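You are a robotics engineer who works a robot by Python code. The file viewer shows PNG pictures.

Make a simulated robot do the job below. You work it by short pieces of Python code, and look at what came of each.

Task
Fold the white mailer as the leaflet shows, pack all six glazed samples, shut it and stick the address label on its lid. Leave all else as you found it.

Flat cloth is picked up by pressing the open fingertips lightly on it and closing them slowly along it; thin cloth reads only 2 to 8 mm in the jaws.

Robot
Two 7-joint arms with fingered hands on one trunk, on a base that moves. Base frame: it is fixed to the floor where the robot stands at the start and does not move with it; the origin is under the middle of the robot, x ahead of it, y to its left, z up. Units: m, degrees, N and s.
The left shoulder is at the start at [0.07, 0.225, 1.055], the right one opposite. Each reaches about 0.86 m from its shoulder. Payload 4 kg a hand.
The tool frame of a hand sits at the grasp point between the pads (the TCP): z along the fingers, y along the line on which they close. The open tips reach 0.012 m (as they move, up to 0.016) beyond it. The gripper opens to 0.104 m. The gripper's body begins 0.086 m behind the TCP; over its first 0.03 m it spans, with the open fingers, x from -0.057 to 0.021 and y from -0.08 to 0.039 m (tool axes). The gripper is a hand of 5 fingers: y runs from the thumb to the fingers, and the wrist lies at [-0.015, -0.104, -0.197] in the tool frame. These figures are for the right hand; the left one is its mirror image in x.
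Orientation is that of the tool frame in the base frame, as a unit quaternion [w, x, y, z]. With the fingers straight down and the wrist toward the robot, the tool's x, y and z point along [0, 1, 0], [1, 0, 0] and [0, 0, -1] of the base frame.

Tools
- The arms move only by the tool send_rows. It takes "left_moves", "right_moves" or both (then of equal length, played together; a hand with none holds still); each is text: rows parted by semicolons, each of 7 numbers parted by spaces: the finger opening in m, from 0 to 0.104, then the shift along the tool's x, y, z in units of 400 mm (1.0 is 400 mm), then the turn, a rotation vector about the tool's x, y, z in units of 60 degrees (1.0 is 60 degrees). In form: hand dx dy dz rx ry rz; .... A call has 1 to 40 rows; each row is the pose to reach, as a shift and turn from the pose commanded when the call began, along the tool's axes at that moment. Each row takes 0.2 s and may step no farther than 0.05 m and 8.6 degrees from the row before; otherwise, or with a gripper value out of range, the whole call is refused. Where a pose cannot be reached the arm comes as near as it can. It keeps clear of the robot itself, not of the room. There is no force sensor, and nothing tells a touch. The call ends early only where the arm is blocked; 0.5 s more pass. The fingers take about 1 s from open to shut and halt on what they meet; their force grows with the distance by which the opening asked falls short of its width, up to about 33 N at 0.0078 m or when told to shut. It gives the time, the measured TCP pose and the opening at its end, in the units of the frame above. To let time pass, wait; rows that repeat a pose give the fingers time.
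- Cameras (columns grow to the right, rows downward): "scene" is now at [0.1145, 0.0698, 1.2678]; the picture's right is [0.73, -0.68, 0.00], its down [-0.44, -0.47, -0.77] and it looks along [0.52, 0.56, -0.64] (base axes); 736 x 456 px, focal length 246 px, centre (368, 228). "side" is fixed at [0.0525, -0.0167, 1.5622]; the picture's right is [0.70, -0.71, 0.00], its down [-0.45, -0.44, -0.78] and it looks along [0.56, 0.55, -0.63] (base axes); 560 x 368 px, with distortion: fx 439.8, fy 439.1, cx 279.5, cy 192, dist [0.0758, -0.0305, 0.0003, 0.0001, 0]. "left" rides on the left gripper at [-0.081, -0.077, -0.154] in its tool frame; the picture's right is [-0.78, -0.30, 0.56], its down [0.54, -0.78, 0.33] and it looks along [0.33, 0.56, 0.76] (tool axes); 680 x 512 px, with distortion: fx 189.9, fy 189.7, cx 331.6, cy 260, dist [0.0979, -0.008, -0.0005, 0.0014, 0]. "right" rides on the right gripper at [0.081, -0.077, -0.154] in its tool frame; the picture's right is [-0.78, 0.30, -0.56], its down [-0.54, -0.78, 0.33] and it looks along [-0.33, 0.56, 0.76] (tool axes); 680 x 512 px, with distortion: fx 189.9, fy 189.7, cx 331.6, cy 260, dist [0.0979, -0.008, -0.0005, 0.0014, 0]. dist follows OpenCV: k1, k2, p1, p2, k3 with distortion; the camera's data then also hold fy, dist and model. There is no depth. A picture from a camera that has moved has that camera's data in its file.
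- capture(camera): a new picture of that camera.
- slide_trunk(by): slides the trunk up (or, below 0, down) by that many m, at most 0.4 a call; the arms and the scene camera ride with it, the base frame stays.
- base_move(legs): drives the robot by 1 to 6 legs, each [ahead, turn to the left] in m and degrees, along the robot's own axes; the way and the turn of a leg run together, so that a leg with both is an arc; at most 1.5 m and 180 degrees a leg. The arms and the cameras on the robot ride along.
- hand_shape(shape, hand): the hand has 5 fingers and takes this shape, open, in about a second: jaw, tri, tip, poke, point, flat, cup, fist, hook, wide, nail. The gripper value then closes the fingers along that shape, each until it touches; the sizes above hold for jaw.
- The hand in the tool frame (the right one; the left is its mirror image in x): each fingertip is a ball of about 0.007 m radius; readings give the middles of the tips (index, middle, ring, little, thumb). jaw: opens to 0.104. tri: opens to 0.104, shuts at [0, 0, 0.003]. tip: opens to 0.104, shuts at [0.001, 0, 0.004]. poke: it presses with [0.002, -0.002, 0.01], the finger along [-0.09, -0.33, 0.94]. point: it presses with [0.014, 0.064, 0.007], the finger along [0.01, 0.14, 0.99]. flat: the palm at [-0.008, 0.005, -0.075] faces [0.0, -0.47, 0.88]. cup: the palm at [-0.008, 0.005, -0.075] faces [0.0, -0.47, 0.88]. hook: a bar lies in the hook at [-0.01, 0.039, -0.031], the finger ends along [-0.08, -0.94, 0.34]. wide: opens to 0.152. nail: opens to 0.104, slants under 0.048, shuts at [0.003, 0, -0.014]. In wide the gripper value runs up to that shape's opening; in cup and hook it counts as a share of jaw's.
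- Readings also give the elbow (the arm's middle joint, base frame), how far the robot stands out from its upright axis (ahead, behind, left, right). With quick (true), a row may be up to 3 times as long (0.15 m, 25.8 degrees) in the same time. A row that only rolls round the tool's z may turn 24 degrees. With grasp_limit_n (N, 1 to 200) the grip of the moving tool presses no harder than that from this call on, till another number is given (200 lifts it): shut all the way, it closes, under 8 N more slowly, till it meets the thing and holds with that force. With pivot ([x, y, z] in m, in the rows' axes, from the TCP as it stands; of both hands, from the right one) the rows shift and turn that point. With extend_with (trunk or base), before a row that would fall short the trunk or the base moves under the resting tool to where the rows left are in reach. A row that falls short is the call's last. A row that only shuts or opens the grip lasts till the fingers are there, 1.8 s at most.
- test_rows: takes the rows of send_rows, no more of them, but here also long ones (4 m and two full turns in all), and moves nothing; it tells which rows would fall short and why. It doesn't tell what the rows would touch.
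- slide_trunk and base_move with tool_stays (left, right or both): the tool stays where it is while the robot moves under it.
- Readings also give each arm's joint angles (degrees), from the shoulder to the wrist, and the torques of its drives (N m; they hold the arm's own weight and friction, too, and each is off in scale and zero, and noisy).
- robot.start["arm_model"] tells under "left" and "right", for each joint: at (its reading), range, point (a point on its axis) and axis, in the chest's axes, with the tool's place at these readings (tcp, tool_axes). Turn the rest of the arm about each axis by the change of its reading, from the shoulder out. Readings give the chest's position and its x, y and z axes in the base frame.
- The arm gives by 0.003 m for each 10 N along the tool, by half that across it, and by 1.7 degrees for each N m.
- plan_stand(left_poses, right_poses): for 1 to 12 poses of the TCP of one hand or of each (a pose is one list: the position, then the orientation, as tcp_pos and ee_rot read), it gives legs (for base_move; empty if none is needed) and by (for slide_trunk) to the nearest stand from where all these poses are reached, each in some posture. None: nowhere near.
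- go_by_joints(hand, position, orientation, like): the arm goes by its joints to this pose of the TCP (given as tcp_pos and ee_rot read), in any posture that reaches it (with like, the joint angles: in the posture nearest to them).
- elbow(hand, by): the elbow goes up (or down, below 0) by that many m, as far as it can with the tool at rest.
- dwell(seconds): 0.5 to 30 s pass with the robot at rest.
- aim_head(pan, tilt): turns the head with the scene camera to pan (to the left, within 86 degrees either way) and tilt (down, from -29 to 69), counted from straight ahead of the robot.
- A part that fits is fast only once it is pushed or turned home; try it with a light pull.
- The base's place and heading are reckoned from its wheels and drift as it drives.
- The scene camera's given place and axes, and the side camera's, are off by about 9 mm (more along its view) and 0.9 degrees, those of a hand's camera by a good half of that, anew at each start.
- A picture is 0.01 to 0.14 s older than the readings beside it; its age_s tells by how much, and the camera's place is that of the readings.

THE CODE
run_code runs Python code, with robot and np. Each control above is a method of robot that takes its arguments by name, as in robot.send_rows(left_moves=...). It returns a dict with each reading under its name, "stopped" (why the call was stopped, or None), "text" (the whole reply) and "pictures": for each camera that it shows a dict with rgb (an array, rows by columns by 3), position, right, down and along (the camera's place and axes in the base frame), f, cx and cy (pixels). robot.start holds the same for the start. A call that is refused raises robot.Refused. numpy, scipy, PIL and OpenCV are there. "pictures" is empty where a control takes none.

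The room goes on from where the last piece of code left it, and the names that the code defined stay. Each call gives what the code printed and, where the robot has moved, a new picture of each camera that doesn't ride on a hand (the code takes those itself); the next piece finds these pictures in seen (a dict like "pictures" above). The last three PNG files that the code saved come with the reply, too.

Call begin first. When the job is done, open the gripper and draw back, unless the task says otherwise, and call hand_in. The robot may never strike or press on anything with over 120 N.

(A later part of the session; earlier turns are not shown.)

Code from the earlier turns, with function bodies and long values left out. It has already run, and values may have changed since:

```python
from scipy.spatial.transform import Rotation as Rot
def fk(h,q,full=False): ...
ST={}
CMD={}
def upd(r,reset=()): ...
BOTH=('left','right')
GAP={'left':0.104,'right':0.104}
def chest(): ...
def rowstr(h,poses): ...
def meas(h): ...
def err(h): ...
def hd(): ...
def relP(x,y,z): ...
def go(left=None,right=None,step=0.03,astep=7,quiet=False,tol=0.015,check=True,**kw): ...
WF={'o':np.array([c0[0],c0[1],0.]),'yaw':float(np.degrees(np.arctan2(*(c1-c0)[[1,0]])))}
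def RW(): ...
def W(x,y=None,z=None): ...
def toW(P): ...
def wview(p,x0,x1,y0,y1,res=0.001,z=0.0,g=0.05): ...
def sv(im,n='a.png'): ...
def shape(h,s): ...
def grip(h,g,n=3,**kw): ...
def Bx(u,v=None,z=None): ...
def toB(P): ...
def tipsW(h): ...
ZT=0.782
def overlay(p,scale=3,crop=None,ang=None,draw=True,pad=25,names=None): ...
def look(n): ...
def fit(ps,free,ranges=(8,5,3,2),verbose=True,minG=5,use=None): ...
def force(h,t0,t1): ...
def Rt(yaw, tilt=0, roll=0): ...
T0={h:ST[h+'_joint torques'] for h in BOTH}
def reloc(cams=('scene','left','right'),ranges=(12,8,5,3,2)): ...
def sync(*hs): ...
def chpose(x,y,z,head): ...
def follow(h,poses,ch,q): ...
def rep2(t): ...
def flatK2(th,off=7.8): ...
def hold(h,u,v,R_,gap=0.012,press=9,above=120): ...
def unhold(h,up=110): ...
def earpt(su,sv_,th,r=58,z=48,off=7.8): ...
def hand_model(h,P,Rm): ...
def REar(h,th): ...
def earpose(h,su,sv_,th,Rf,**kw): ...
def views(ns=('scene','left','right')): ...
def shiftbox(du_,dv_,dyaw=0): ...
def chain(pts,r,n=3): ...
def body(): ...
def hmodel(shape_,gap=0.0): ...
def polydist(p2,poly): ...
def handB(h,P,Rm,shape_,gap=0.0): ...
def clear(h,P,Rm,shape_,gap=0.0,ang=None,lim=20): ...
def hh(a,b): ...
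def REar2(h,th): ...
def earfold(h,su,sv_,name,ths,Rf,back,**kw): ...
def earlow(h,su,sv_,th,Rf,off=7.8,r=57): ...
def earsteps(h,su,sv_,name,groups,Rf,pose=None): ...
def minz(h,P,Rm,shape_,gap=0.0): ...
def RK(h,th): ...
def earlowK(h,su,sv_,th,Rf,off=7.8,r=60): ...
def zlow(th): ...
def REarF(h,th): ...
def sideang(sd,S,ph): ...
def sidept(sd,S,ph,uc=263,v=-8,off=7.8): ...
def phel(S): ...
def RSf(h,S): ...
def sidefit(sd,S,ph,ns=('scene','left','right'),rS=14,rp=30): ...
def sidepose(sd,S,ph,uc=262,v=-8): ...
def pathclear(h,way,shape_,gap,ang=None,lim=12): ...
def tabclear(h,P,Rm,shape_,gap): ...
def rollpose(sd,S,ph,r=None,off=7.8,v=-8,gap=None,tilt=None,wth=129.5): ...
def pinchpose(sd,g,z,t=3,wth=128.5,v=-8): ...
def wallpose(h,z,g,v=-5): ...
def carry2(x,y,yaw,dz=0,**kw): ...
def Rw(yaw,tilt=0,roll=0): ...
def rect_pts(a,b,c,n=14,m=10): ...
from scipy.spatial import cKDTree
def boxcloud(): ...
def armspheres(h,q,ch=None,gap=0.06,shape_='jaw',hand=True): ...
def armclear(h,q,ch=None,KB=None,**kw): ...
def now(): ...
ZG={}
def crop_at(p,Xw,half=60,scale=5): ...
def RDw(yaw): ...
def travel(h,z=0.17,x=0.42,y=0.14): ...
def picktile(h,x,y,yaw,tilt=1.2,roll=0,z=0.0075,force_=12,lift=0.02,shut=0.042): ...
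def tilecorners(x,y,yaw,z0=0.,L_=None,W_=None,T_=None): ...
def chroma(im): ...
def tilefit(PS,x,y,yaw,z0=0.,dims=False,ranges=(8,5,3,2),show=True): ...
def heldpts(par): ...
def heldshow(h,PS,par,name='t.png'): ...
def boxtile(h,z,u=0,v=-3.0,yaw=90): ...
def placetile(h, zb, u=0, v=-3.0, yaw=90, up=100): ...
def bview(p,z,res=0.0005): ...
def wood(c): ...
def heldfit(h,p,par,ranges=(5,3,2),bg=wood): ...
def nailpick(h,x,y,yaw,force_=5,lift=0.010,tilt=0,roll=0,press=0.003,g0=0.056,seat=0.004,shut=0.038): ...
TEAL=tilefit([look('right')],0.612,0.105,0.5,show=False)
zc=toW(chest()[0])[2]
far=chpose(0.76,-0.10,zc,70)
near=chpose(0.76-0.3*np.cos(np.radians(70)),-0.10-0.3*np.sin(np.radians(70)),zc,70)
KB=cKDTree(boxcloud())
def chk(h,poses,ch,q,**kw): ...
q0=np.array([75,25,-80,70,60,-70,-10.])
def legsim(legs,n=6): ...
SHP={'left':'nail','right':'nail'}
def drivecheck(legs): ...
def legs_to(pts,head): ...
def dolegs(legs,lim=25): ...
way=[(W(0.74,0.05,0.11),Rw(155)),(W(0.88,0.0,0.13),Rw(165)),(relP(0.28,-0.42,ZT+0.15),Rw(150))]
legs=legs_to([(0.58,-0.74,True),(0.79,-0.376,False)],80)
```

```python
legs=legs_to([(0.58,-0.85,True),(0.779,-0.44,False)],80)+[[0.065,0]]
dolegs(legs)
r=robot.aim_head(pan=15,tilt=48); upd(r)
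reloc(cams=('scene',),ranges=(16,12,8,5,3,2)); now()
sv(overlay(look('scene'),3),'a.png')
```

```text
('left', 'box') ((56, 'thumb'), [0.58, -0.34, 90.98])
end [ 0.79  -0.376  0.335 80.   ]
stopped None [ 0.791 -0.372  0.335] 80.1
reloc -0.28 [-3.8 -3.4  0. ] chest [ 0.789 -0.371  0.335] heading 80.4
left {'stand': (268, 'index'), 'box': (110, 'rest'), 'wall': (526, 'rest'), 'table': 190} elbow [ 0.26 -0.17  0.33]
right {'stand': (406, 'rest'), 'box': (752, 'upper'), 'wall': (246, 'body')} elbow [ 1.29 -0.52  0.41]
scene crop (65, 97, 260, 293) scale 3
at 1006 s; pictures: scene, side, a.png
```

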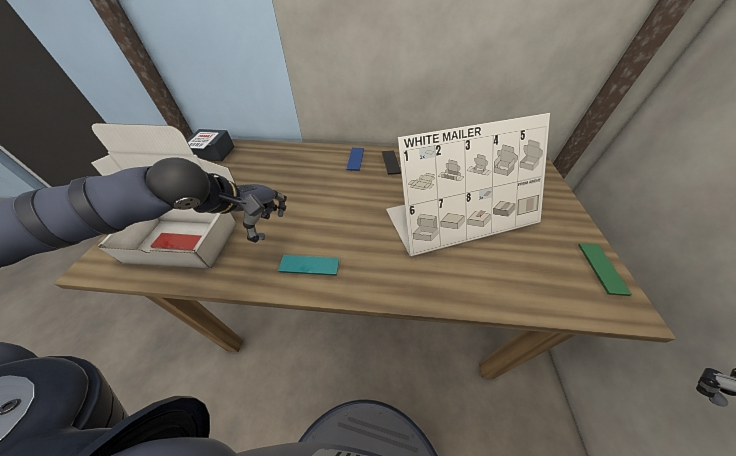

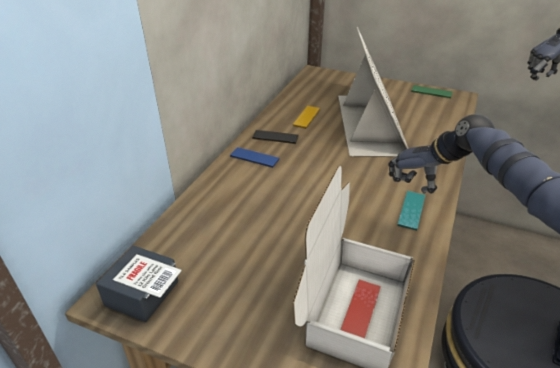

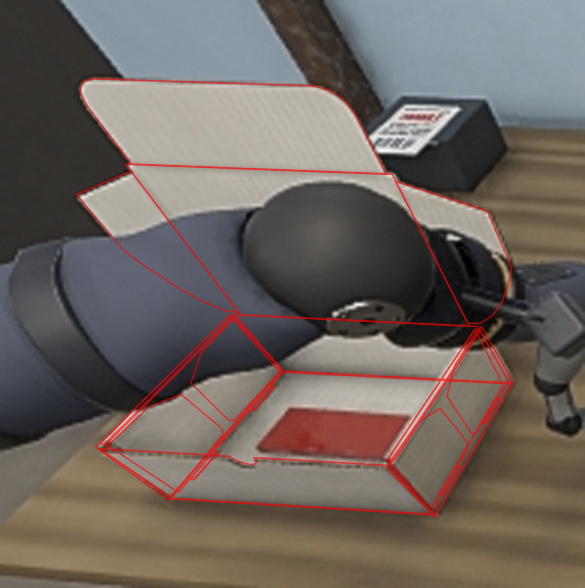

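```python
h='left'
def fwd(): a=np.radians(hd()-WF['yaw']); return np.array([np.cos(a),np.sin(a)])
xy=np.array([0.674,0.545])-0.30*fwd()
way=[(W(0.58,0.17,0.10),Rw(50)),(W(*xy,0.05),Rw(15))]
chk(h,[tuple(CMD[h])]+way,chest(),ST[h+'_joint angles'],shape_='nail',gap=0.056)
go(left=way); now()
r=robot.elbow(hand=h,by=0.14); upd(r); print(ST[h+'_joint angles'],err(h)); now()
drivecheck([[0.30,0]])
```

```text
reached 9 of 9
   [ 68.  86. -70. 131.  62. -61.  45.] {'stand': (264, 'index'), 'box': (117, 'body'), 'wall': (527, 'index'), 'table': 192} elbow [ 0.26 -0.17  0.33]
   [ 67.  76. -72. 116.  77. -53.  11.] {'stand': (205, 'index'), 'box': (122, 'body'), 'wall': (492, 'body'), 'table': 166} elbow [ 0.28 -0.12  0.3 ]
   [ 67.  54. -71.  81. 104. -61. -48.] {'stand': (141, 'index'), 'box': (64, 'fore'), 'wall': (409, 'body'), 'table': 116} elbow [ 0.36 -0.03  0.26]
left err mm [-0.6  0.2 -1.2] deg [-0.2 -0.1 -0.1] gap 0.0565 q [67.5, 54.1, -71.1, 81.0, 103.7, -61.4, -47.7]
left {'stand': (148, 'rest'), 'box': (64, 'fore'), 'wall': (407, 'rest'), 'table': 116} elbow [ 0.36 -0.03  0.26]
right {'stand': (407, 'rest'), 'box': (753, 'upper'), 'wall': (246, 'body')} elbow [ 1.29 -0.52  0.41]
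[109.1, 46.6, -138.8, 81.1, 152.5, -37.7, -71.1] (array([-0.0006,  0.0003, -0.0009]), array([-0.0517, -0.1022, -0.067 ]))
left {'stand': (147, 'rest'), 'box': (75, 'body'), 'wall': (408, 'rest'), 'table': 115} elbow [0.39 0.   0.4 ]
right {'stand': (407, 'rest'), 'box': (754, 'upper'), 'wall': (245, 'body')} elbow [ 1.29 -0.52  0.41]
('left', 'stand') ((114, 'index'), [0.81, -0.27, 80.38])
('left', 'box') ((77, 'fore'), [0.8, -0.32, 80.38])
('left', 'wall') ((114, 'body'), [0.84, -0.08, 80.38])
('left', 'table') ((115, ''), [0.8, -0.32, 80.38])
end [ 0.841 -0.076  0.336 80.378]
at 1010 s; pictures: scene, side
```

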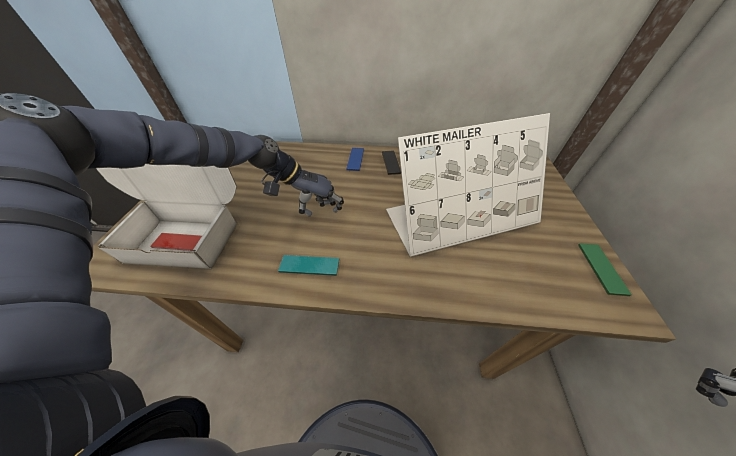

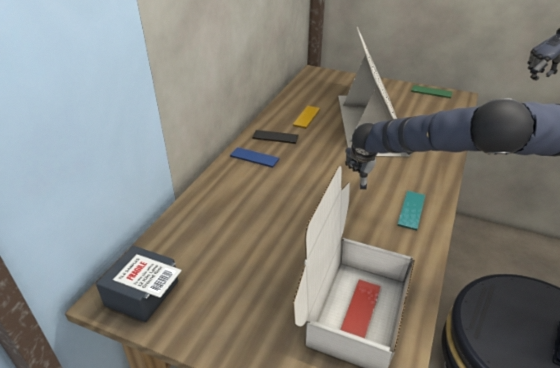

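```python
r=robot.elbow(hand=h,by=-0.04); upd(r); print(ST[h+'_joint angles'])
dolegs([[0.29,0]])
r=robot.aim_head(pan=15,tilt=45); upd(r); now()
PS=views(('scene','left'))
sv(np.hstack([wview(q,0.6,1.1,0.45,0.72,res=0.0008,z=0.006,g=0.05) for q in PS]),'b.png')
BLUE=tilefit(PS[1:],0.674,0.600,89.5); tilefit(PS[:1],0.674,0.600,89.5,show=False)
```

```text
[100.3, 51.6, -122.7, 81.1, 135.6, -42.5, -60.7]
('left', 'stand') ((114, 'index'), [0.81, -0.28, 80.38])
('left', 'box') ((59, 'upper'), [0.83, -0.13, 80.38])
('left', 'table') ((115, ''), [0.8, -0.32, 80.38])
end [ 0.839 -0.086  0.335 80.378]
stopped None [ 0.84  -0.082  0.335] 80.4
left {'stand': (226, 'index'), 'box': (67, 'upper'), 'wall': (118, 'rest'), 'table': 115} elbow [0.42 0.28 0.37]
right {'stand': (187, 'rest'), 'box': (667, 'upper'), 'wall': (195, 'body'), 'table': 217} elbow [ 1.34 -0.23  0.41]
tile [676.2 607.3  89.1 150.   50.    6. ] n [34] med 0.03
tile [676.9 604.5  87.2 150.   50.    6. ] n [73] med 0.13
at 1015 s; pictures: scene, side, b.png, t.png
```

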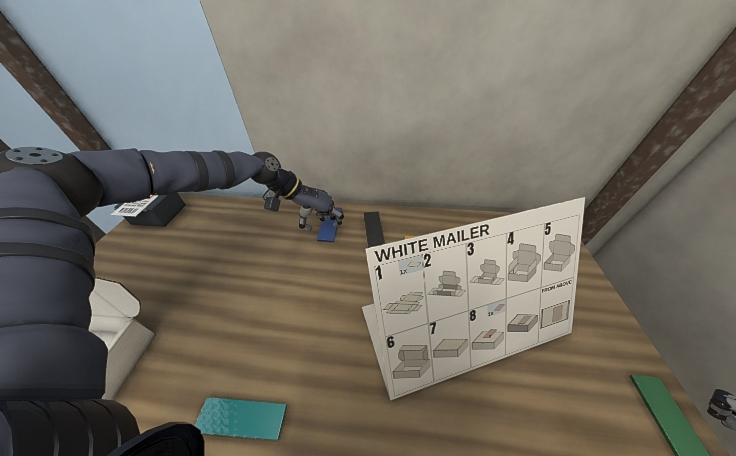

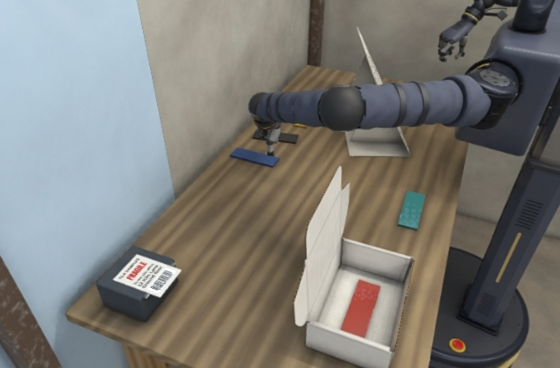

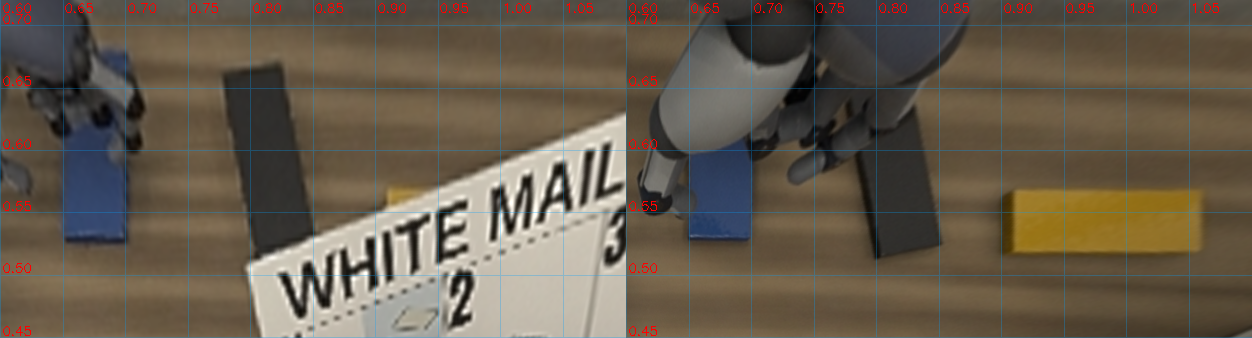

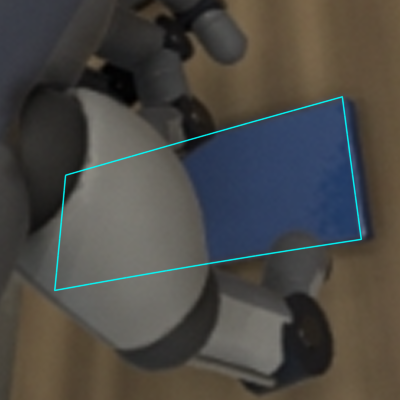

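```python
nailpick('left',0.6755,0.552,-1,force_=8,lift=0.002,seat=0.003); now()
z=toW(CMD[h][0])[2]; print(z)
go(left=[(W(0.68,0.50,z),Rw(15))],step=0.012,astep=3); now()
print(ST['left_finger_gap']); sv(crop_at(look('left'),meas(h)[0],110,3),'a.png')
print(drivecheck([[-0.29,0]]))
```

```text
err [0.8 0.  0.3] down [[710.7, 550.9, 6.6], [639.2, 553.2, 8.2]] [-0.4 -0.1  5.7]
gap 0.0444 [[705.2, 550.4, 4.4], [644.7, 551.1, 6.1]] [-1.4 -0.2  5.8]
seat 0.0444 [[705.4, 550.4, 4.2], [644.9, 550.9, 5.8]] [-2.3 -0.3 11.8]
lifted gap 0.0446 [[-0.0012, 0.0302, -0.0137], [-0.0006, -0.0302, -0.0141]]
left {'stand': (217, 'index'), 'box': (81, 'upper'), 'wall': (107, 'body'), 'table': 60} elbow [0.46 0.31 0.31]
right {'stand': (188, 'rest'), 'box': (667, 'upper'), 'wall': (196, 'body'), 'table': 218} elbow [ 1.34 -0.23  0.41]
-0.006333333333333191
left err mm [-2.3  0.3  1.1] deg [0.  0.  0.3] gap 0.0446 q [93.7, 54.5, -121.6, 88.1, 128.6, -34.5, -57.6]
left {'stand': (183, 'index'), 'box': (38, 'upper'), 'wall': (156, 'rest'), 'table': 60} elbow [0.41 0.27 0.34]
right {'stand': (187, 'rest'), 'box': (667, 'upper'), 'wall': (196, 'body'), 'table': 217} elbow [ 1.34 -0.23  0.41]
0.0446
('left', 'stand') ((91, 'index'), [0.82, -0.23, 80.38])
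('left', 'box') ((35, 'upper'), [0.83, -0.13, 80.38])
('left', 'table') ((61, ''), [0.83, -0.13, 80.38])
end [ 0.791 -0.368  0.335 80.378]
35
at 1022 s; pictures: scene, side, a.png
```

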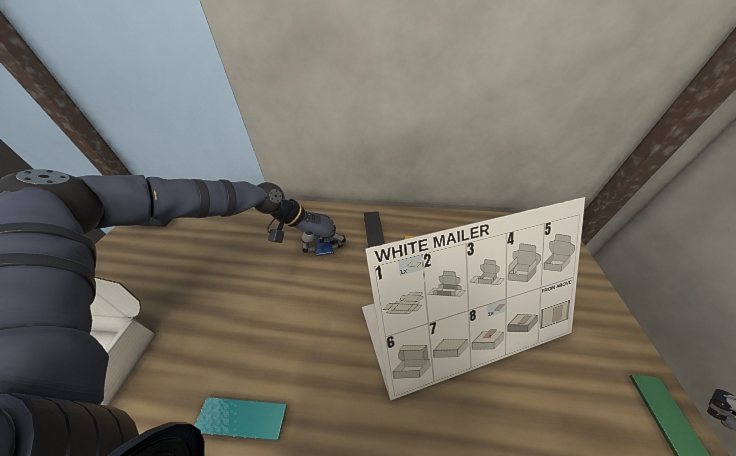

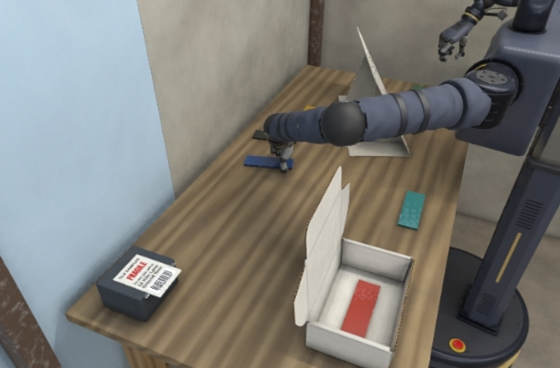

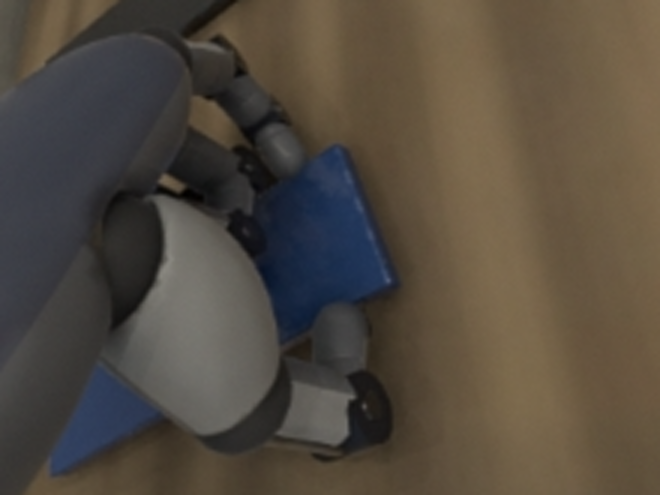

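```python
go(left=[(W(0.705,0.505,z),Rw(20))],step=0.012,astep=3,quiet=True)
dolegs([[-0.29,0]]); print(ST['left_finger_gap'],toW(meas(h)[0]))
z=toW(CMD[h][0])[2]
way=[(W(0.62,0.225,z),Rw(55)),(W(0.56,0.215,z),Rw(90))]
chk(h,[tuple(CMD[h])]+way,chest(),ST[h+'_joint angles'],shape_='nail',gap=0.046)
go(left=way,step=0.012,astep=4); now()
r=robot.aim_head(pan=20,tilt=50); upd(r)
PS=views(('scene','left'))
sv(np.hstack([wview(q,0.36,0.76,0.03,0.33,res=0.0007,z=0.006,g=0.05) for q in PS]),'b.png')
TEAL=tilefit(PS[1:],*TEAL)
```

```text
('left', 'stand') ((68, 'index'), [0.81, -0.27, 80.38])
('left', 'box') ((47, 'upper'), [0.83, -0.13, 80.38])
('left', 'table') ((59, ''), [0.83, -0.13, 80.38])
end [ 0.791 -0.369  0.335 80.378]
stopped None [ 0.794 -0.369  0.336] 80.3
0.0446 [ 0.6566  0.2196 -0.0062]
 reached 9 of 9
   [  95.   51. -124.   90.  125.  -29.  -47.] {'stand': (108, 'index'), 'box': (94, 'fore'), 'wall': (438, 'body'), 'table': 60} elbow [ 0.38 -0.01  0.35]
   [ 106.   53. -139.  101.   61.  -20.   44.] {'stand': (144, 'index'), 'box': (117, 'fore'), 'wall': (439, 'body'), 'table': 60} elbow [ 0.36 -0.02  0.38]
   [  97.   63. -127.  110.   39.  -47.   84.] {'stand': (190, 'body'), 'box': (103, 'body'), 'wall': (437, 'index'), 'table': 60} elbow [ 0.33 -0.05  0.35]
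left err mm [ 0.2  0.  -0.6] deg [ 0.3 -0.2 -0. ] gap 0.0439 q [90.0, 64.8, -117.0, 110.1, 39.0, -50.2, 80.2]
left {'stand': (189, 'body'), 'box': (104, 'body'), 'wall': (446, 'index'), 'table': 61} elbow [ 0.32 -0.06  0.33]
right {'stand': (404, 'rest'), 'box': (755, 'upper'), 'wall': (242, 'body')} elbow [ 1.29 -0.52  0.41]
tile [614.7 106.    0.7 150.   50.    6. ] n [50] med 0.05
at 1031 s; pictures: scene, side, b.png, t.png
```

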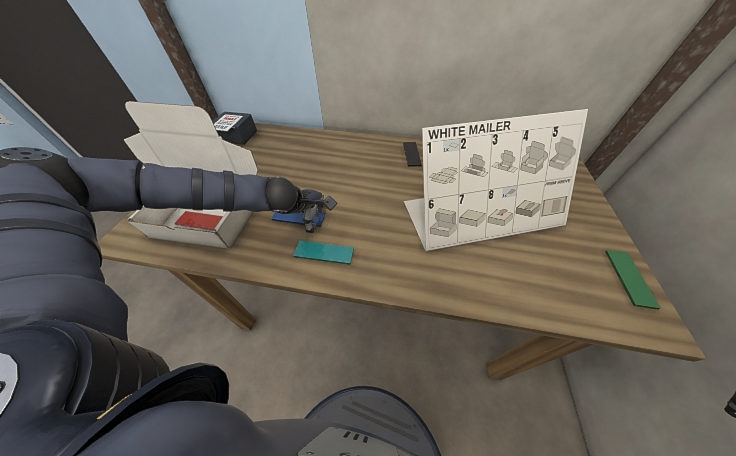

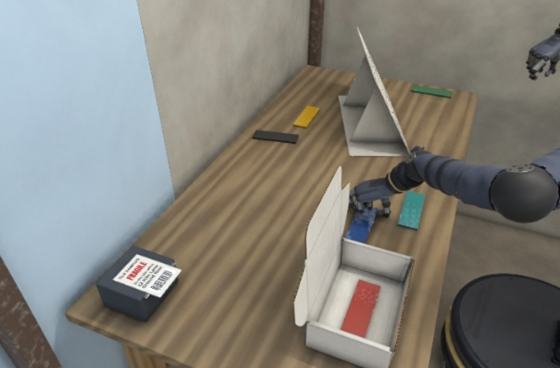

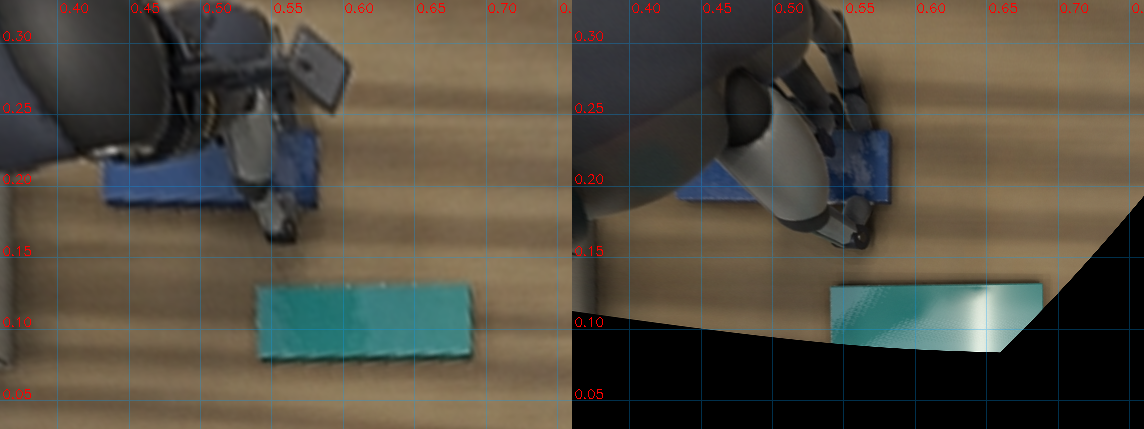

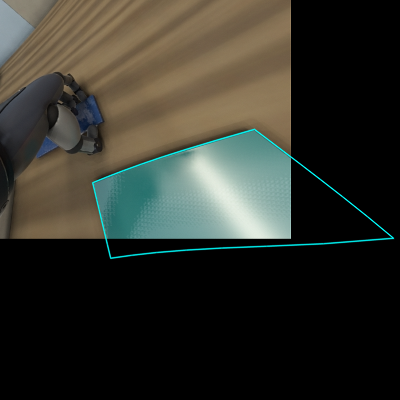

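```python
def onto_riser(h,px,off=0.053):
    # px: present pinch x; off: pinch's distance right of the tile's centre
    P,Rm=CMD[h]; p=toW(P); xt=TEAL[0]-0.075-0.022+off; yt=TEAL[1]
    go(**{h:[(W(p[0],p[1],-0.0125),Rm)]*2},step=0.002,quiet=True)
    go(**{h:[(W(p[0],p[1],0.005),Rm)]},step=0.004,quiet=True); print('lifted',ST[h+'_finger_gap'],toW(tipsW(h))[[0,4],2].round(4))
    sv(crop_at(look(h),meas(h)[0],110,3),'a.png')
    go(**{h:[(W(xt,yt,0.005),Rw(90+TEAL[2]))]},step=0.01,quiet=True); print('over',ST[h+'_finger_gap'],toW(meas(h)[0]).round(4))
    go(**{h:[(W(xt,yt,-0.002),Rw(90+TEAL[2]))]},step=0.002,quiet=True)
    P,Rm=CMD[h]; dz=np.array([0,0,0.001])
    rows=[(P+dz*0.5,Rm,0.050),(P+dz*1.5,Rm,0.053),(P+dz*4,Rm,0.057),(P+dz*5,Rm,0.057),(P+dz*5,Rm,0.057)]
    r=robot.send_rows(**{h+'_moves':rowstr(h,rows)},grasp_limit_n=200); upd(r); CMD[h]=[rows[-1][0],Rm]; GAP[h]=0.057
    go(**{h:[(P+dz*25,Rm)]},step=0.005,quiet=True)
    go(**{h:[(W(xt-off,yt,0.06),Rm)]},step=0.02,quiet=True)
onto_riser('left',0.56)
shape(h,'tri'); SHP[h]='tri'; grip(h,0.07)
PS=views(('scene','left'))
sv(np.hstack([wview(q,0.40,0.72,0.03,0.2,res=0.0005,z=0.011,g=0.05) for q in PS]),'b.png')
```

```text
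lifted 0.0441 [0.0187 0.0191]
over 0.044 [0.5717 0.1052 0.0056]
at 1044 s; pictures: scene, side, a.png, b.png
```

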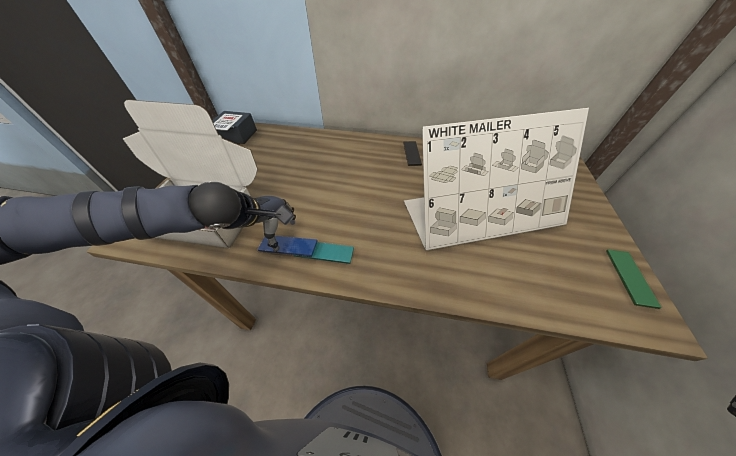

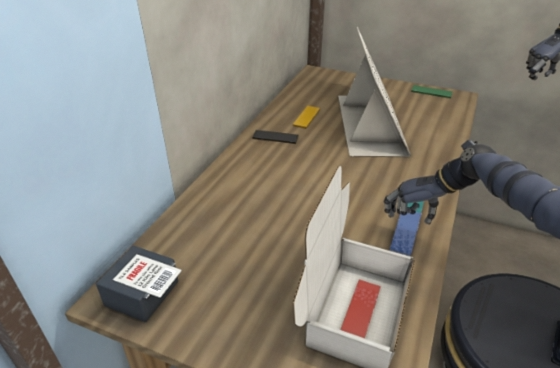

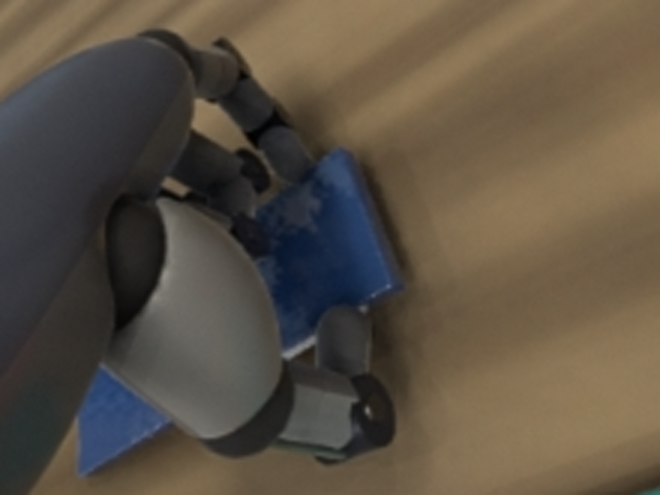

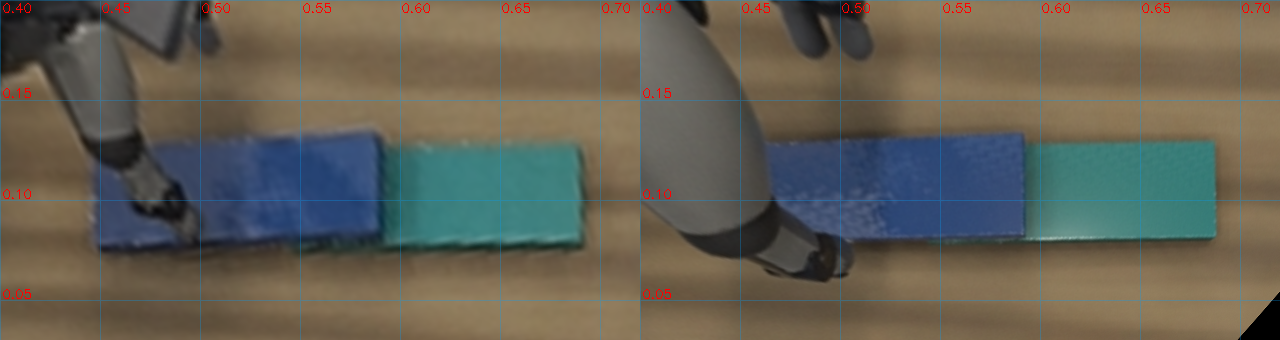

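```python
def deepgrip(h,x,y,yaw,z=0.0112,force_=20,roll=-3.6):
    R_=Rw(yaw,1.2,roll)
    go(**{h:[(W(x,y,0.032),R_,0.068)]},step=0.012,quiet=True)
    e=toW(meas(h)[0])-np.array([x,y,0.032]); c=np.clip(e,-0.003,0.003); T0[h]=ST[h+'_joint torques']
    go(**{h:[(W(x-c[0],y-c[1],z-c[2]),R_)]},step=0.004,quiet=True)
    print('err',(e*1000).round(1),'down',(toW(tipsW(h))[[0,1,4]]*1000).round(1).tolist(),force(h,T0[h],ST[h+'_joint torques']))
    grip(h,0.056,n=2); grip(h,0.036,n=4,grasp_limit_n=force_)
    print('gap',ST[h+'_finger_gap'],(toW(tipsW(h))[[0,1,4]]*1000).round(1).tolist()); ZG[h]=toW(meas(h)[0])[2]
    P,Rm=CMD[h]; go(**{h:[(P+[0,0,0.004],Rm),(P+[0,0,0.012],Rw(yaw,1.2,0))]},step=0.003,quiet=True)
    print('lifted gap',ST[h+'_finger_gap'],'ZG',ZG[h].round(4),np.round(ST[h+'_fingertips'],4)[[0,1,4]].tolist())
deepgrip('left',0.518,0.106,91.5)
HP=heldfit(h,look(h),[0,0,3.5,0,0,0],bg=lambda c:np.ones(c.shape[:-1],bool)); print(HP.round(1))
P,Rm=CMD[h]
go(left=[(P+RW()@np.array([0.02,0.09,0]),Rm)],step=0.015,quiet=True)
HP=heldfit(h,look(h),HP); print(HP.round(1),ST[h+'_finger_gap']); heldshow(h,views(('scene',h)),HP,'a.png')
P,Rm=CMD[h]
go(left=[(P+RW()@np.array([0.10,0.0,0]),Rm),(P,Rm),(P+RW()@np.array([0.05,0.07,0]),Rw(75,1.2)),(P,Rm),(P+RW()@np.array([0.10,0.0,0]),Rm),(P,Rm)],step=0.02,quiet=True)
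HP=heldfit(h,look(h),HP); print(HP.round(1),ST[h+'_finger_gap']); heldshow(h,views(('scene',h)),HP,'b.png')
```

```text
err [-0.1  0.9 -0.2] down [[526.1, 147.1, 10.3], [507.3, 147.6, 8.6], [519.6, 63.5, 8.8]] [ 1.1  1.5 -1.3]
gap 0.0426 [[525.0, 134.1, 9.5], [508.3, 134.0, 8.7], [518.1, 74.6, 8.7]]
lifted gap 0.0419 ZG 0.0125 [[-0.0076, 0.028, 0.004], [0.0091, 0.0283, 0.0039], [0.0006, -0.0313, 0.0031]]
[ 2.3  0.   6.1 -3.9  1.5  0. ]
[ 2.6  0.   5.3 -3.6  2.1  0. ] 0.0418
[ 3.6  0.   3.5 -2.1  1.   0. ] 0.0418
at 1060 s; pictures: scene, side, a.png, b.png
```

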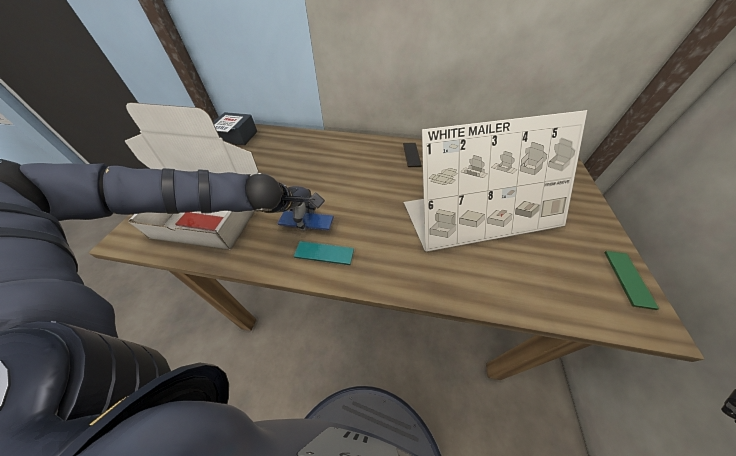

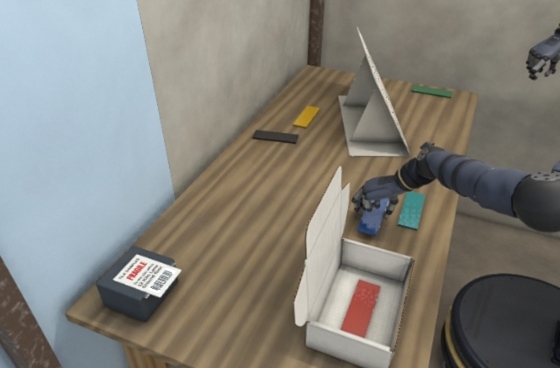

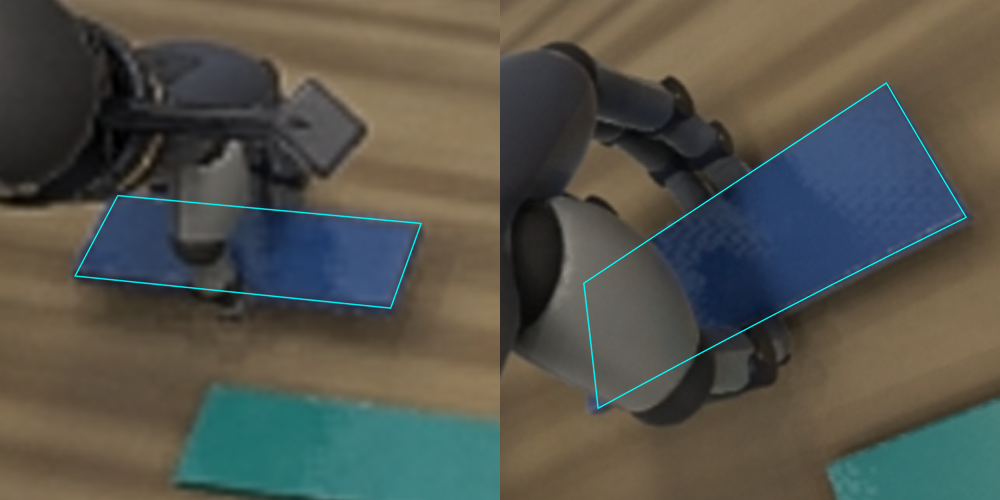

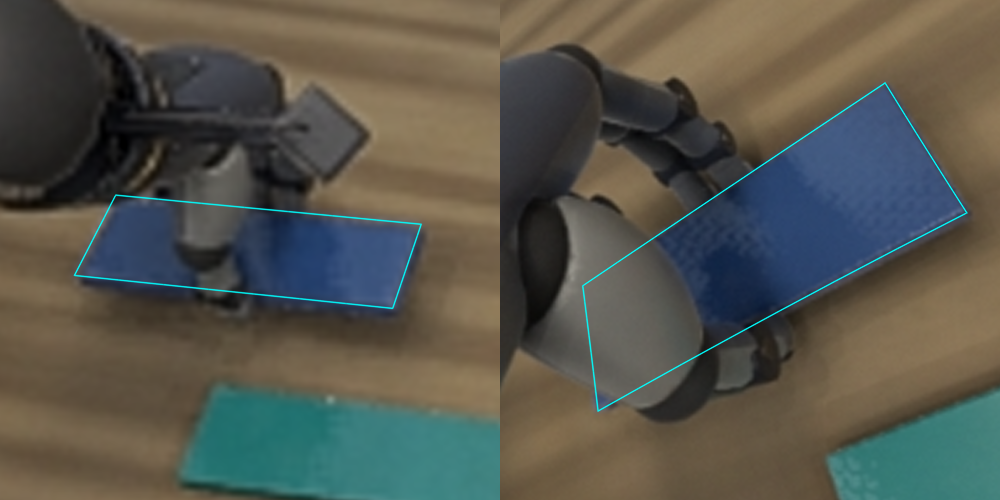

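```python
def boxtile(h,z,u=0,v=-3.0,yaw=90): return (Bx(u,v,z),Rt(yaw,1.2,0))
def tobox(h):
    p=toW(CMD[h][0])
    way=[(W(0.50,0.135,0.11),Rw(90.6,1.2)),boxtile(h,110,v=-15),boxtile(h,110,v=0)]
    print(pathclear(h,way,'jaw',0.046,lim=20))
    go(**{h:way},step=0.018,astep=4,quiet=True); print('gap',ST[h+'_finger_gap'],ST[h+'_joint angles'])
tobox('left'); now()
fit(views(('scene','left')),['x','y','yaw'],ranges=(8,5,3,2))
go(left=[boxtile(h,108,v=1),boxtile(h,45,v=1)],step=0.012,quiet=True)
PS=views(('scene','left')); fit(PS,['x','y','yaw'],ranges=(4,3,2))
sv(np.hstack([bview(p,7.6) for p in PS]),'a.png'); heldshow(h,PS,HP,'b.png')
```

```text
{}
gap 0.0415 [107.1, 104.6, -107.2, 93.1, 86.8, -51.2, -1.3]
left {'stand': (324, 'rest'), 'box': (28, 'rest'), 'wall': (511, 'index'), 'table': 178} elbow [ 0.25 -0.27  0.31]
right {'stand': (405, 'rest'), 'box': (753, 'upper'), 'wall': (243, 'body')} elbow [ 1.29 -0.52  0.41]
fit n 901 med 0.31 (array([0.2409, 0.1497]), np.float64(0.73)) {}
fit n 870 med 0.26 (array([0.2413, 0.1492]), np.float64(0.52)) {}
at 1068 s; pictures: scene, side, a.png, b.png
```

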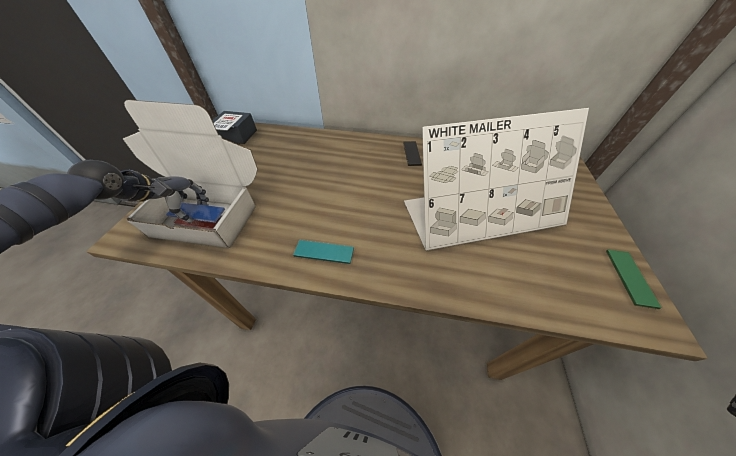

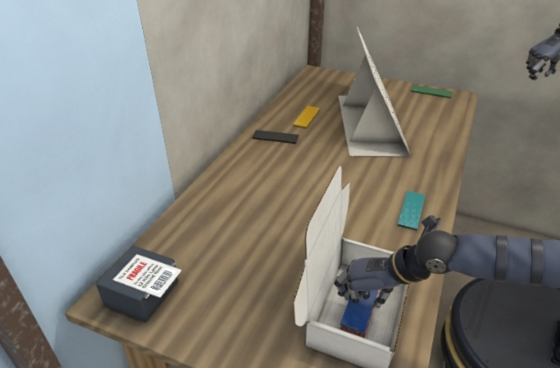

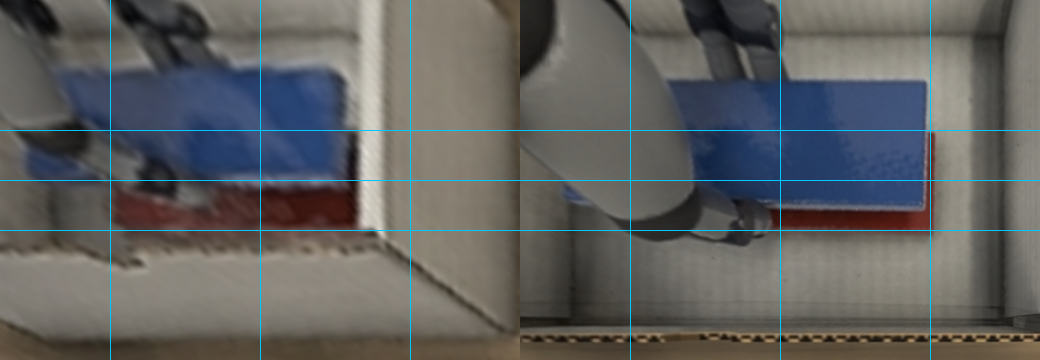

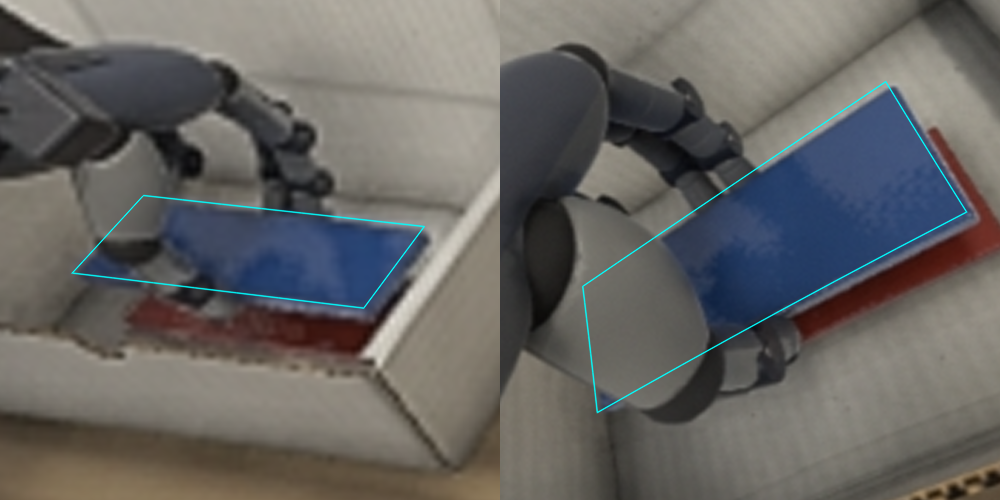

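```python
def placetri(h,zb,u=2.5,v=1.5,yaw=89.5,up=110,zoff=8.0):
    t=np.array(ST[h+'_fingertips']); ym=((t[0,1]+t[1,1])/2+t[4,1])/2*1000; print('tips',t[[0,1,4]].round(4).tolist(),'ymid',ym.round(1)); v=v-1.5-ym
    z=zb+zoff
    go(**{h:[boxtile(h,z+10,u,v,yaw)]},step=0.008,quiet=True)
    e=toB(meas(h)[0])-toB(CMD[h][0]); c=np.clip(e,-3,3); T0[h]=ST[h+'_joint torques']
    go(**{h:[boxtile(h,z-1.5-c[2],u-c[0],v-c[1],yaw)]},step=0.002,quiet=True)
    print('at',toB(meas(h)[0]).round(1),'aim z',round(z,1),force(h,T0[h],ST[h+'_joint torques']))
    P,Rm=CMD[h]; dz=np.array([0,0,0.001])
    rows=[(P,Rm,0.050),(P,Rm,0.054),(P+dz,Rm,0.058),(P+dz,Rm,0.064),(P+dz,Rm,0.064),(P+dz,Rm,0.064)]
    r=robot.send_rows(**{h+'_moves':rowstr(h,rows)},grasp_limit_n=200); upd(r); CMD[h]=[rows[-1][0],Rm]; GAP[h]=0.064
    print('open',ST[h+'_finger_gap'],toB(tipsW(h))[[0,1,4]].round(1).tolist())
    go(**{h:[(P+dz*18,Rm)]},step=0.005,quiet=True)
    go(**{h:[boxtile(h,up,u,v-10,yaw)]},step=0.018,quiet=True)
placetri('left',7.6,v=0.5)
PS=views(('scene','left')); fit(PS,['x','y','yaw'],ranges=(4,3,2))
sv(np.hstack([bview(p,13.6) for p in PS]),'a.png')
```

```text
tips [[-0.0076, 0.028, 0.004], [0.0086, 0.0286, 0.0044], [0.0013, -0.0312, 0.0032]] ymid -1.4
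at [ 3.7  2.3 17.2] aim z 15.6 [ 0.5 -2.6  6.4]
open 0.0635 [[11.6, 41.2, 14.2], [-5.1, 41.2, 13.9], [3.3, -38.1, 12.3]]
fit n 1007 med 0.25 (array([0.2413, 0.1504]), np.float64(0.55)) {}
at 1075 s; pictures: scene, side, a.png
```

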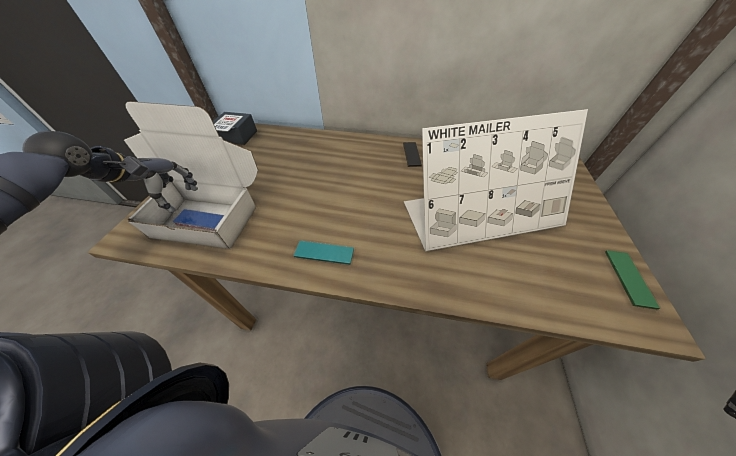

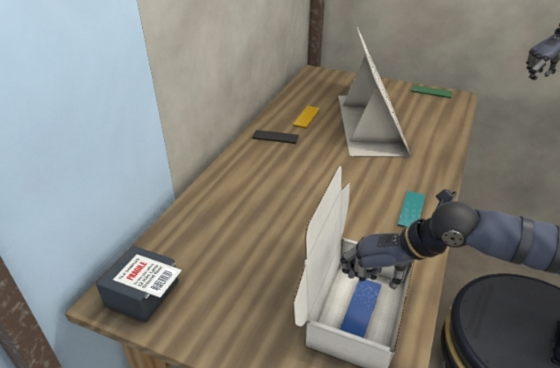

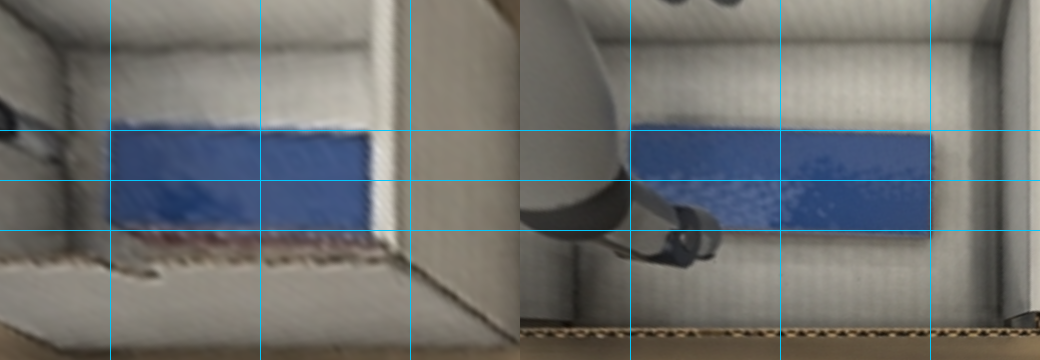

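```python
def tonail(h):
    shape(h,'nail'); SHP[h]='nail'; grip(h,0.066,n=4); grip(h,0.056,n=5)
def reach_out(xy=(0.70,0.53),yaw=22,adv=0.29):
    h='left'; xy=np.array(xy)-adv*fwd()
    go(left=[boxtile(h,115,v=-25),(W(0.50,0.13,0.115),Rw(85))],quiet=True); tonail(h)
    go(left=[(W(0.59,0.18,0.09),Rw(50)),(W(*xy,0.05),Rw(yaw))])
    ez=toW(ST['left_elbow'])[2]
    if ez<0.345: upd(robot.elbow(hand=h,by=float(0.36-ez)))
    now(); dolegs([[adv,0]])
reach_out()
way=[(W(0.822,0.5405,0.045),Rw(10.5))]
chk(h,[tuple(CMD[h])]+way+[(W(0.822,0.5405,-0.01),Rw(10.5))],chest(),ST[h+'_joint angles'],shape_='nail',gap=0.056)
go(left=way,step=0.02); now()
r=robot.aim_head(pan=15,tilt=45); upd(r)
PS=views(('scene','left'))
sv(np.hstack([wview(q,0.7,1.1,0.45,0.72,res=0.0007,z=0.006,g=0.05) for q in PS]),'b.png')
BLACK=tilefit(PS[1:],0.814,0.591,100.5)
```

```text
left err mm [ 1.6 -0.4 -0.2] deg [-0.1  0.   0. ] gap 0.0559 q [86.5, 55.2, -100.3, 87.8, 110.2, -44.7, -36.7]
left {'stand': (128, 'rest'), 'box': (96, 'fore'), 'wall': (408, 'rest'), 'table': 117} elbow [ 0.37 -0.01  0.37]
right {'stand': (404, 'rest'), 'box': (750, 'upper'), 'wall': (243, 'body')} elbow [ 1.29 -0.52  0.4 ]
('left', 'stand') ((95, 'index'), [0.81, -0.27, 80.28])
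('left', 'box') ((61, 'upper'), [0.83, -0.13, 80.28])
('left', 'table') ((117, ''), [0.8, -0.32, 80.28])
end [ 0.842 -0.082  0.33  80.278]
stopped None [ 0.842 -0.082  0.329] 80.6
 reached 9 of 9
   [ 102.   52. -123.   88.  126.  -36.  -44.] {'stand': (190, 'body'), 'box': (67, 'upper'), 'wall': (128, 'body'), 'table': 116} elbow [0.42 0.28 0.36]
   [  96.   34. -117.   77.  130.  -39.  -48.] {'stand': (154, 'body'), 'box': (141, 'upper'), 'wall': (118, 'body'), 'table': 111} elbow [0.51 0.33 0.35]
   [  90.   32. -117.   73.  130.  -36.  -53.] {'stand': (159, 'body'), 'box': (126, 'upper'), 'wall': (118, 'body'), 'table': 56} elbow [0.52 0.33 0.32]
left err mm [1.1 0.6 0.8] deg [-0.1 -0.2  0. ] gap 0.0559 q [96.2, 33.9, -116.7, 76.6, 130.0, -39.5, -48.2]
left {'stand': (154, 'body'), 'box': (139, 'upper'), 'wall': (118, 'body'), 'table': 111} elbow [0.51 0.33 0.35]
right {'stand': (186, 'rest'), 'box': (666, 'upper'), 'wall': (194, 'body'), 'table': 216} elbow [ 1.34 -0.23  0.4 ]
tile [815.2 593.  101.6 150.   50.    6. ] n [49] med 0.05
at 1092 s; pictures: scene, side, b.png, t.png
```

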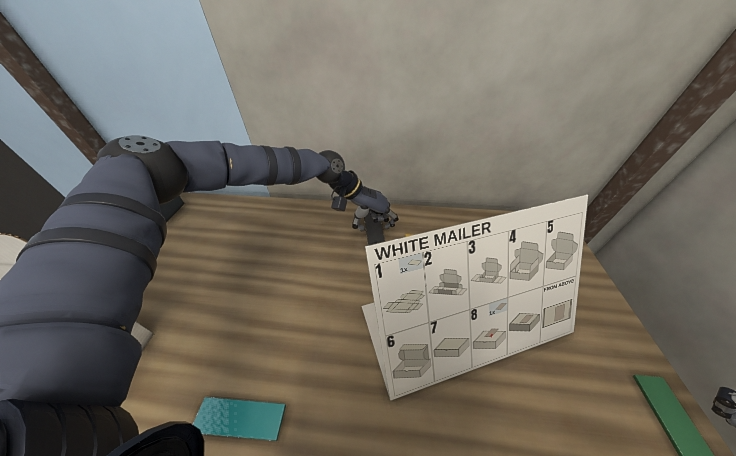

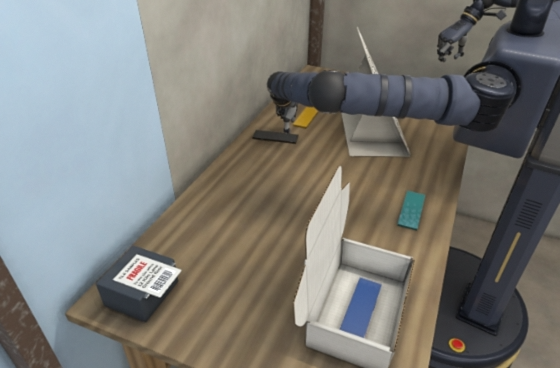

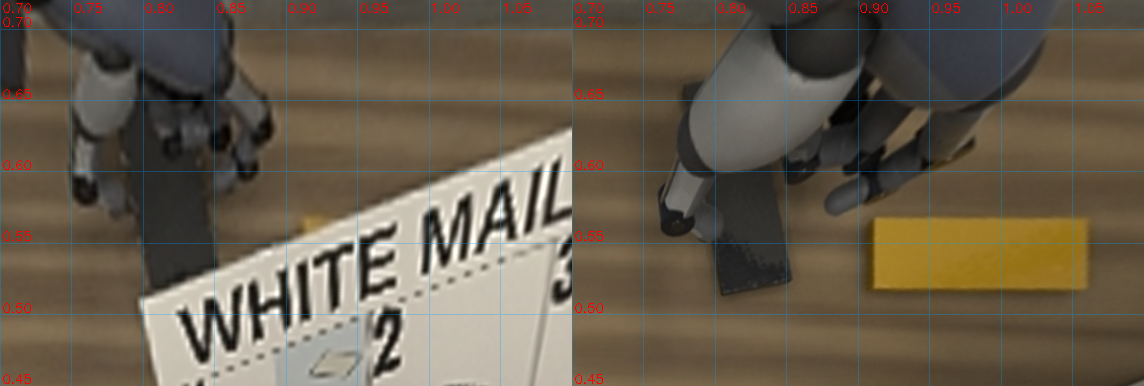

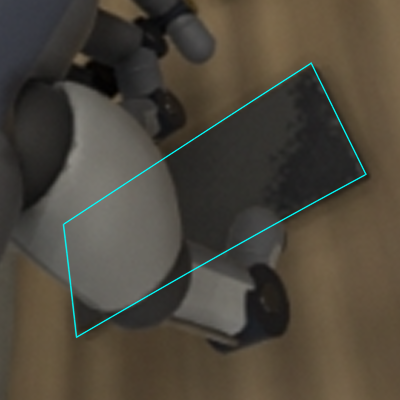

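```python
def bring_back():
    h='left'; z=toW(CMD[h][0])[2]
    go(left=[(W(0.705,0.505,z),Rw(20))],step=0.012,astep=3,quiet=True); print(ST['left_finger_gap'])
    ez=toW(ST['left_elbow'])[2]
    if ez<0.335: upd(robot.elbow(hand=h,by=float(0.35-ez)))
    dolegs([[-0.29,0]]); print(ST['left_finger_gap'],toW(meas(h)[0]))
    z=toW(CMD[h][0])[2]
    go(left=[(W(0.62,0.225,z),Rw(55)),(W(0.56,0.215,z),Rw(90))],step=0.012,astep=4); now()
nailpick('left',0.8242,0.541,11.3,force_=8,lift=0.002,seat=0.003)
bring_back()
r=robot.aim_head(pan=20,tilt=50); upd(r)
PS=views(('scene','left'))
sv(np.hstack([wview(q,0.36,0.76,0.03,0.33,res=0.0007,z=0.006,g=0.05) for q in PS]),'b.png')
TEAL=tilefit(PS[1:],*TEAL,show=False)
```

```text
err [1.2 0.7 0.2] down [[857.0, 547.8, 7.0], [786.3, 533.5, 7.3]] [-0.5 -0.6  5.6]
gap 0.0441 [[853.9, 545.3, 4.8], [796.3, 534.5, 5.4]] [0.1 0.2 3.3]
seat 0.0448 [[853.8, 545.3, 4.5], [796.1, 534.5, 4.9]] [0.9 0.4 7.1]
lifted gap 0.0443 [[-0.0016, 0.0298, -0.0142], [-0.001, -0.0288, -0.015]]
0.0443
('left', 'stand') ((67, 'index'), [0.81, -0.27, 80.58])
('left', 'box') ((41, 'upper'), [0.83, -0.13, 80.58])
('left', 'table') ((60, ''), [0.83, -0.13, 80.58])
end [ 0.794 -0.367  0.33  80.578]
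stopped None [ 0.796 -0.37   0.33 ] 80.6
0.0441 [ 0.6608  0.2159 -0.0047]
left err mm [-0.8  1.2  1.2] deg [-0.1 -0.2 -0.1] gap 0.0436 q [90.8, 65.7, -115.6, 109.8, 41.8, -50.7, 76.9]
left {'stand': (190, 'body'), 'box': (99, 'body'), 'wall': (443, 'rest'), 'table': 63} elbow [ 0.33 -0.06  0.32]
right {'stand': (407, 'rest'), 'box': (753, 'upper'), 'wall': (240, 'body')} elbow [ 1.29 -0.52  0.4 ]
tile [619.2 104.8   0.5 150.   50.    6. ] n [46] med 0.02
at 1107 s; pictures: scene, side, b.png
```

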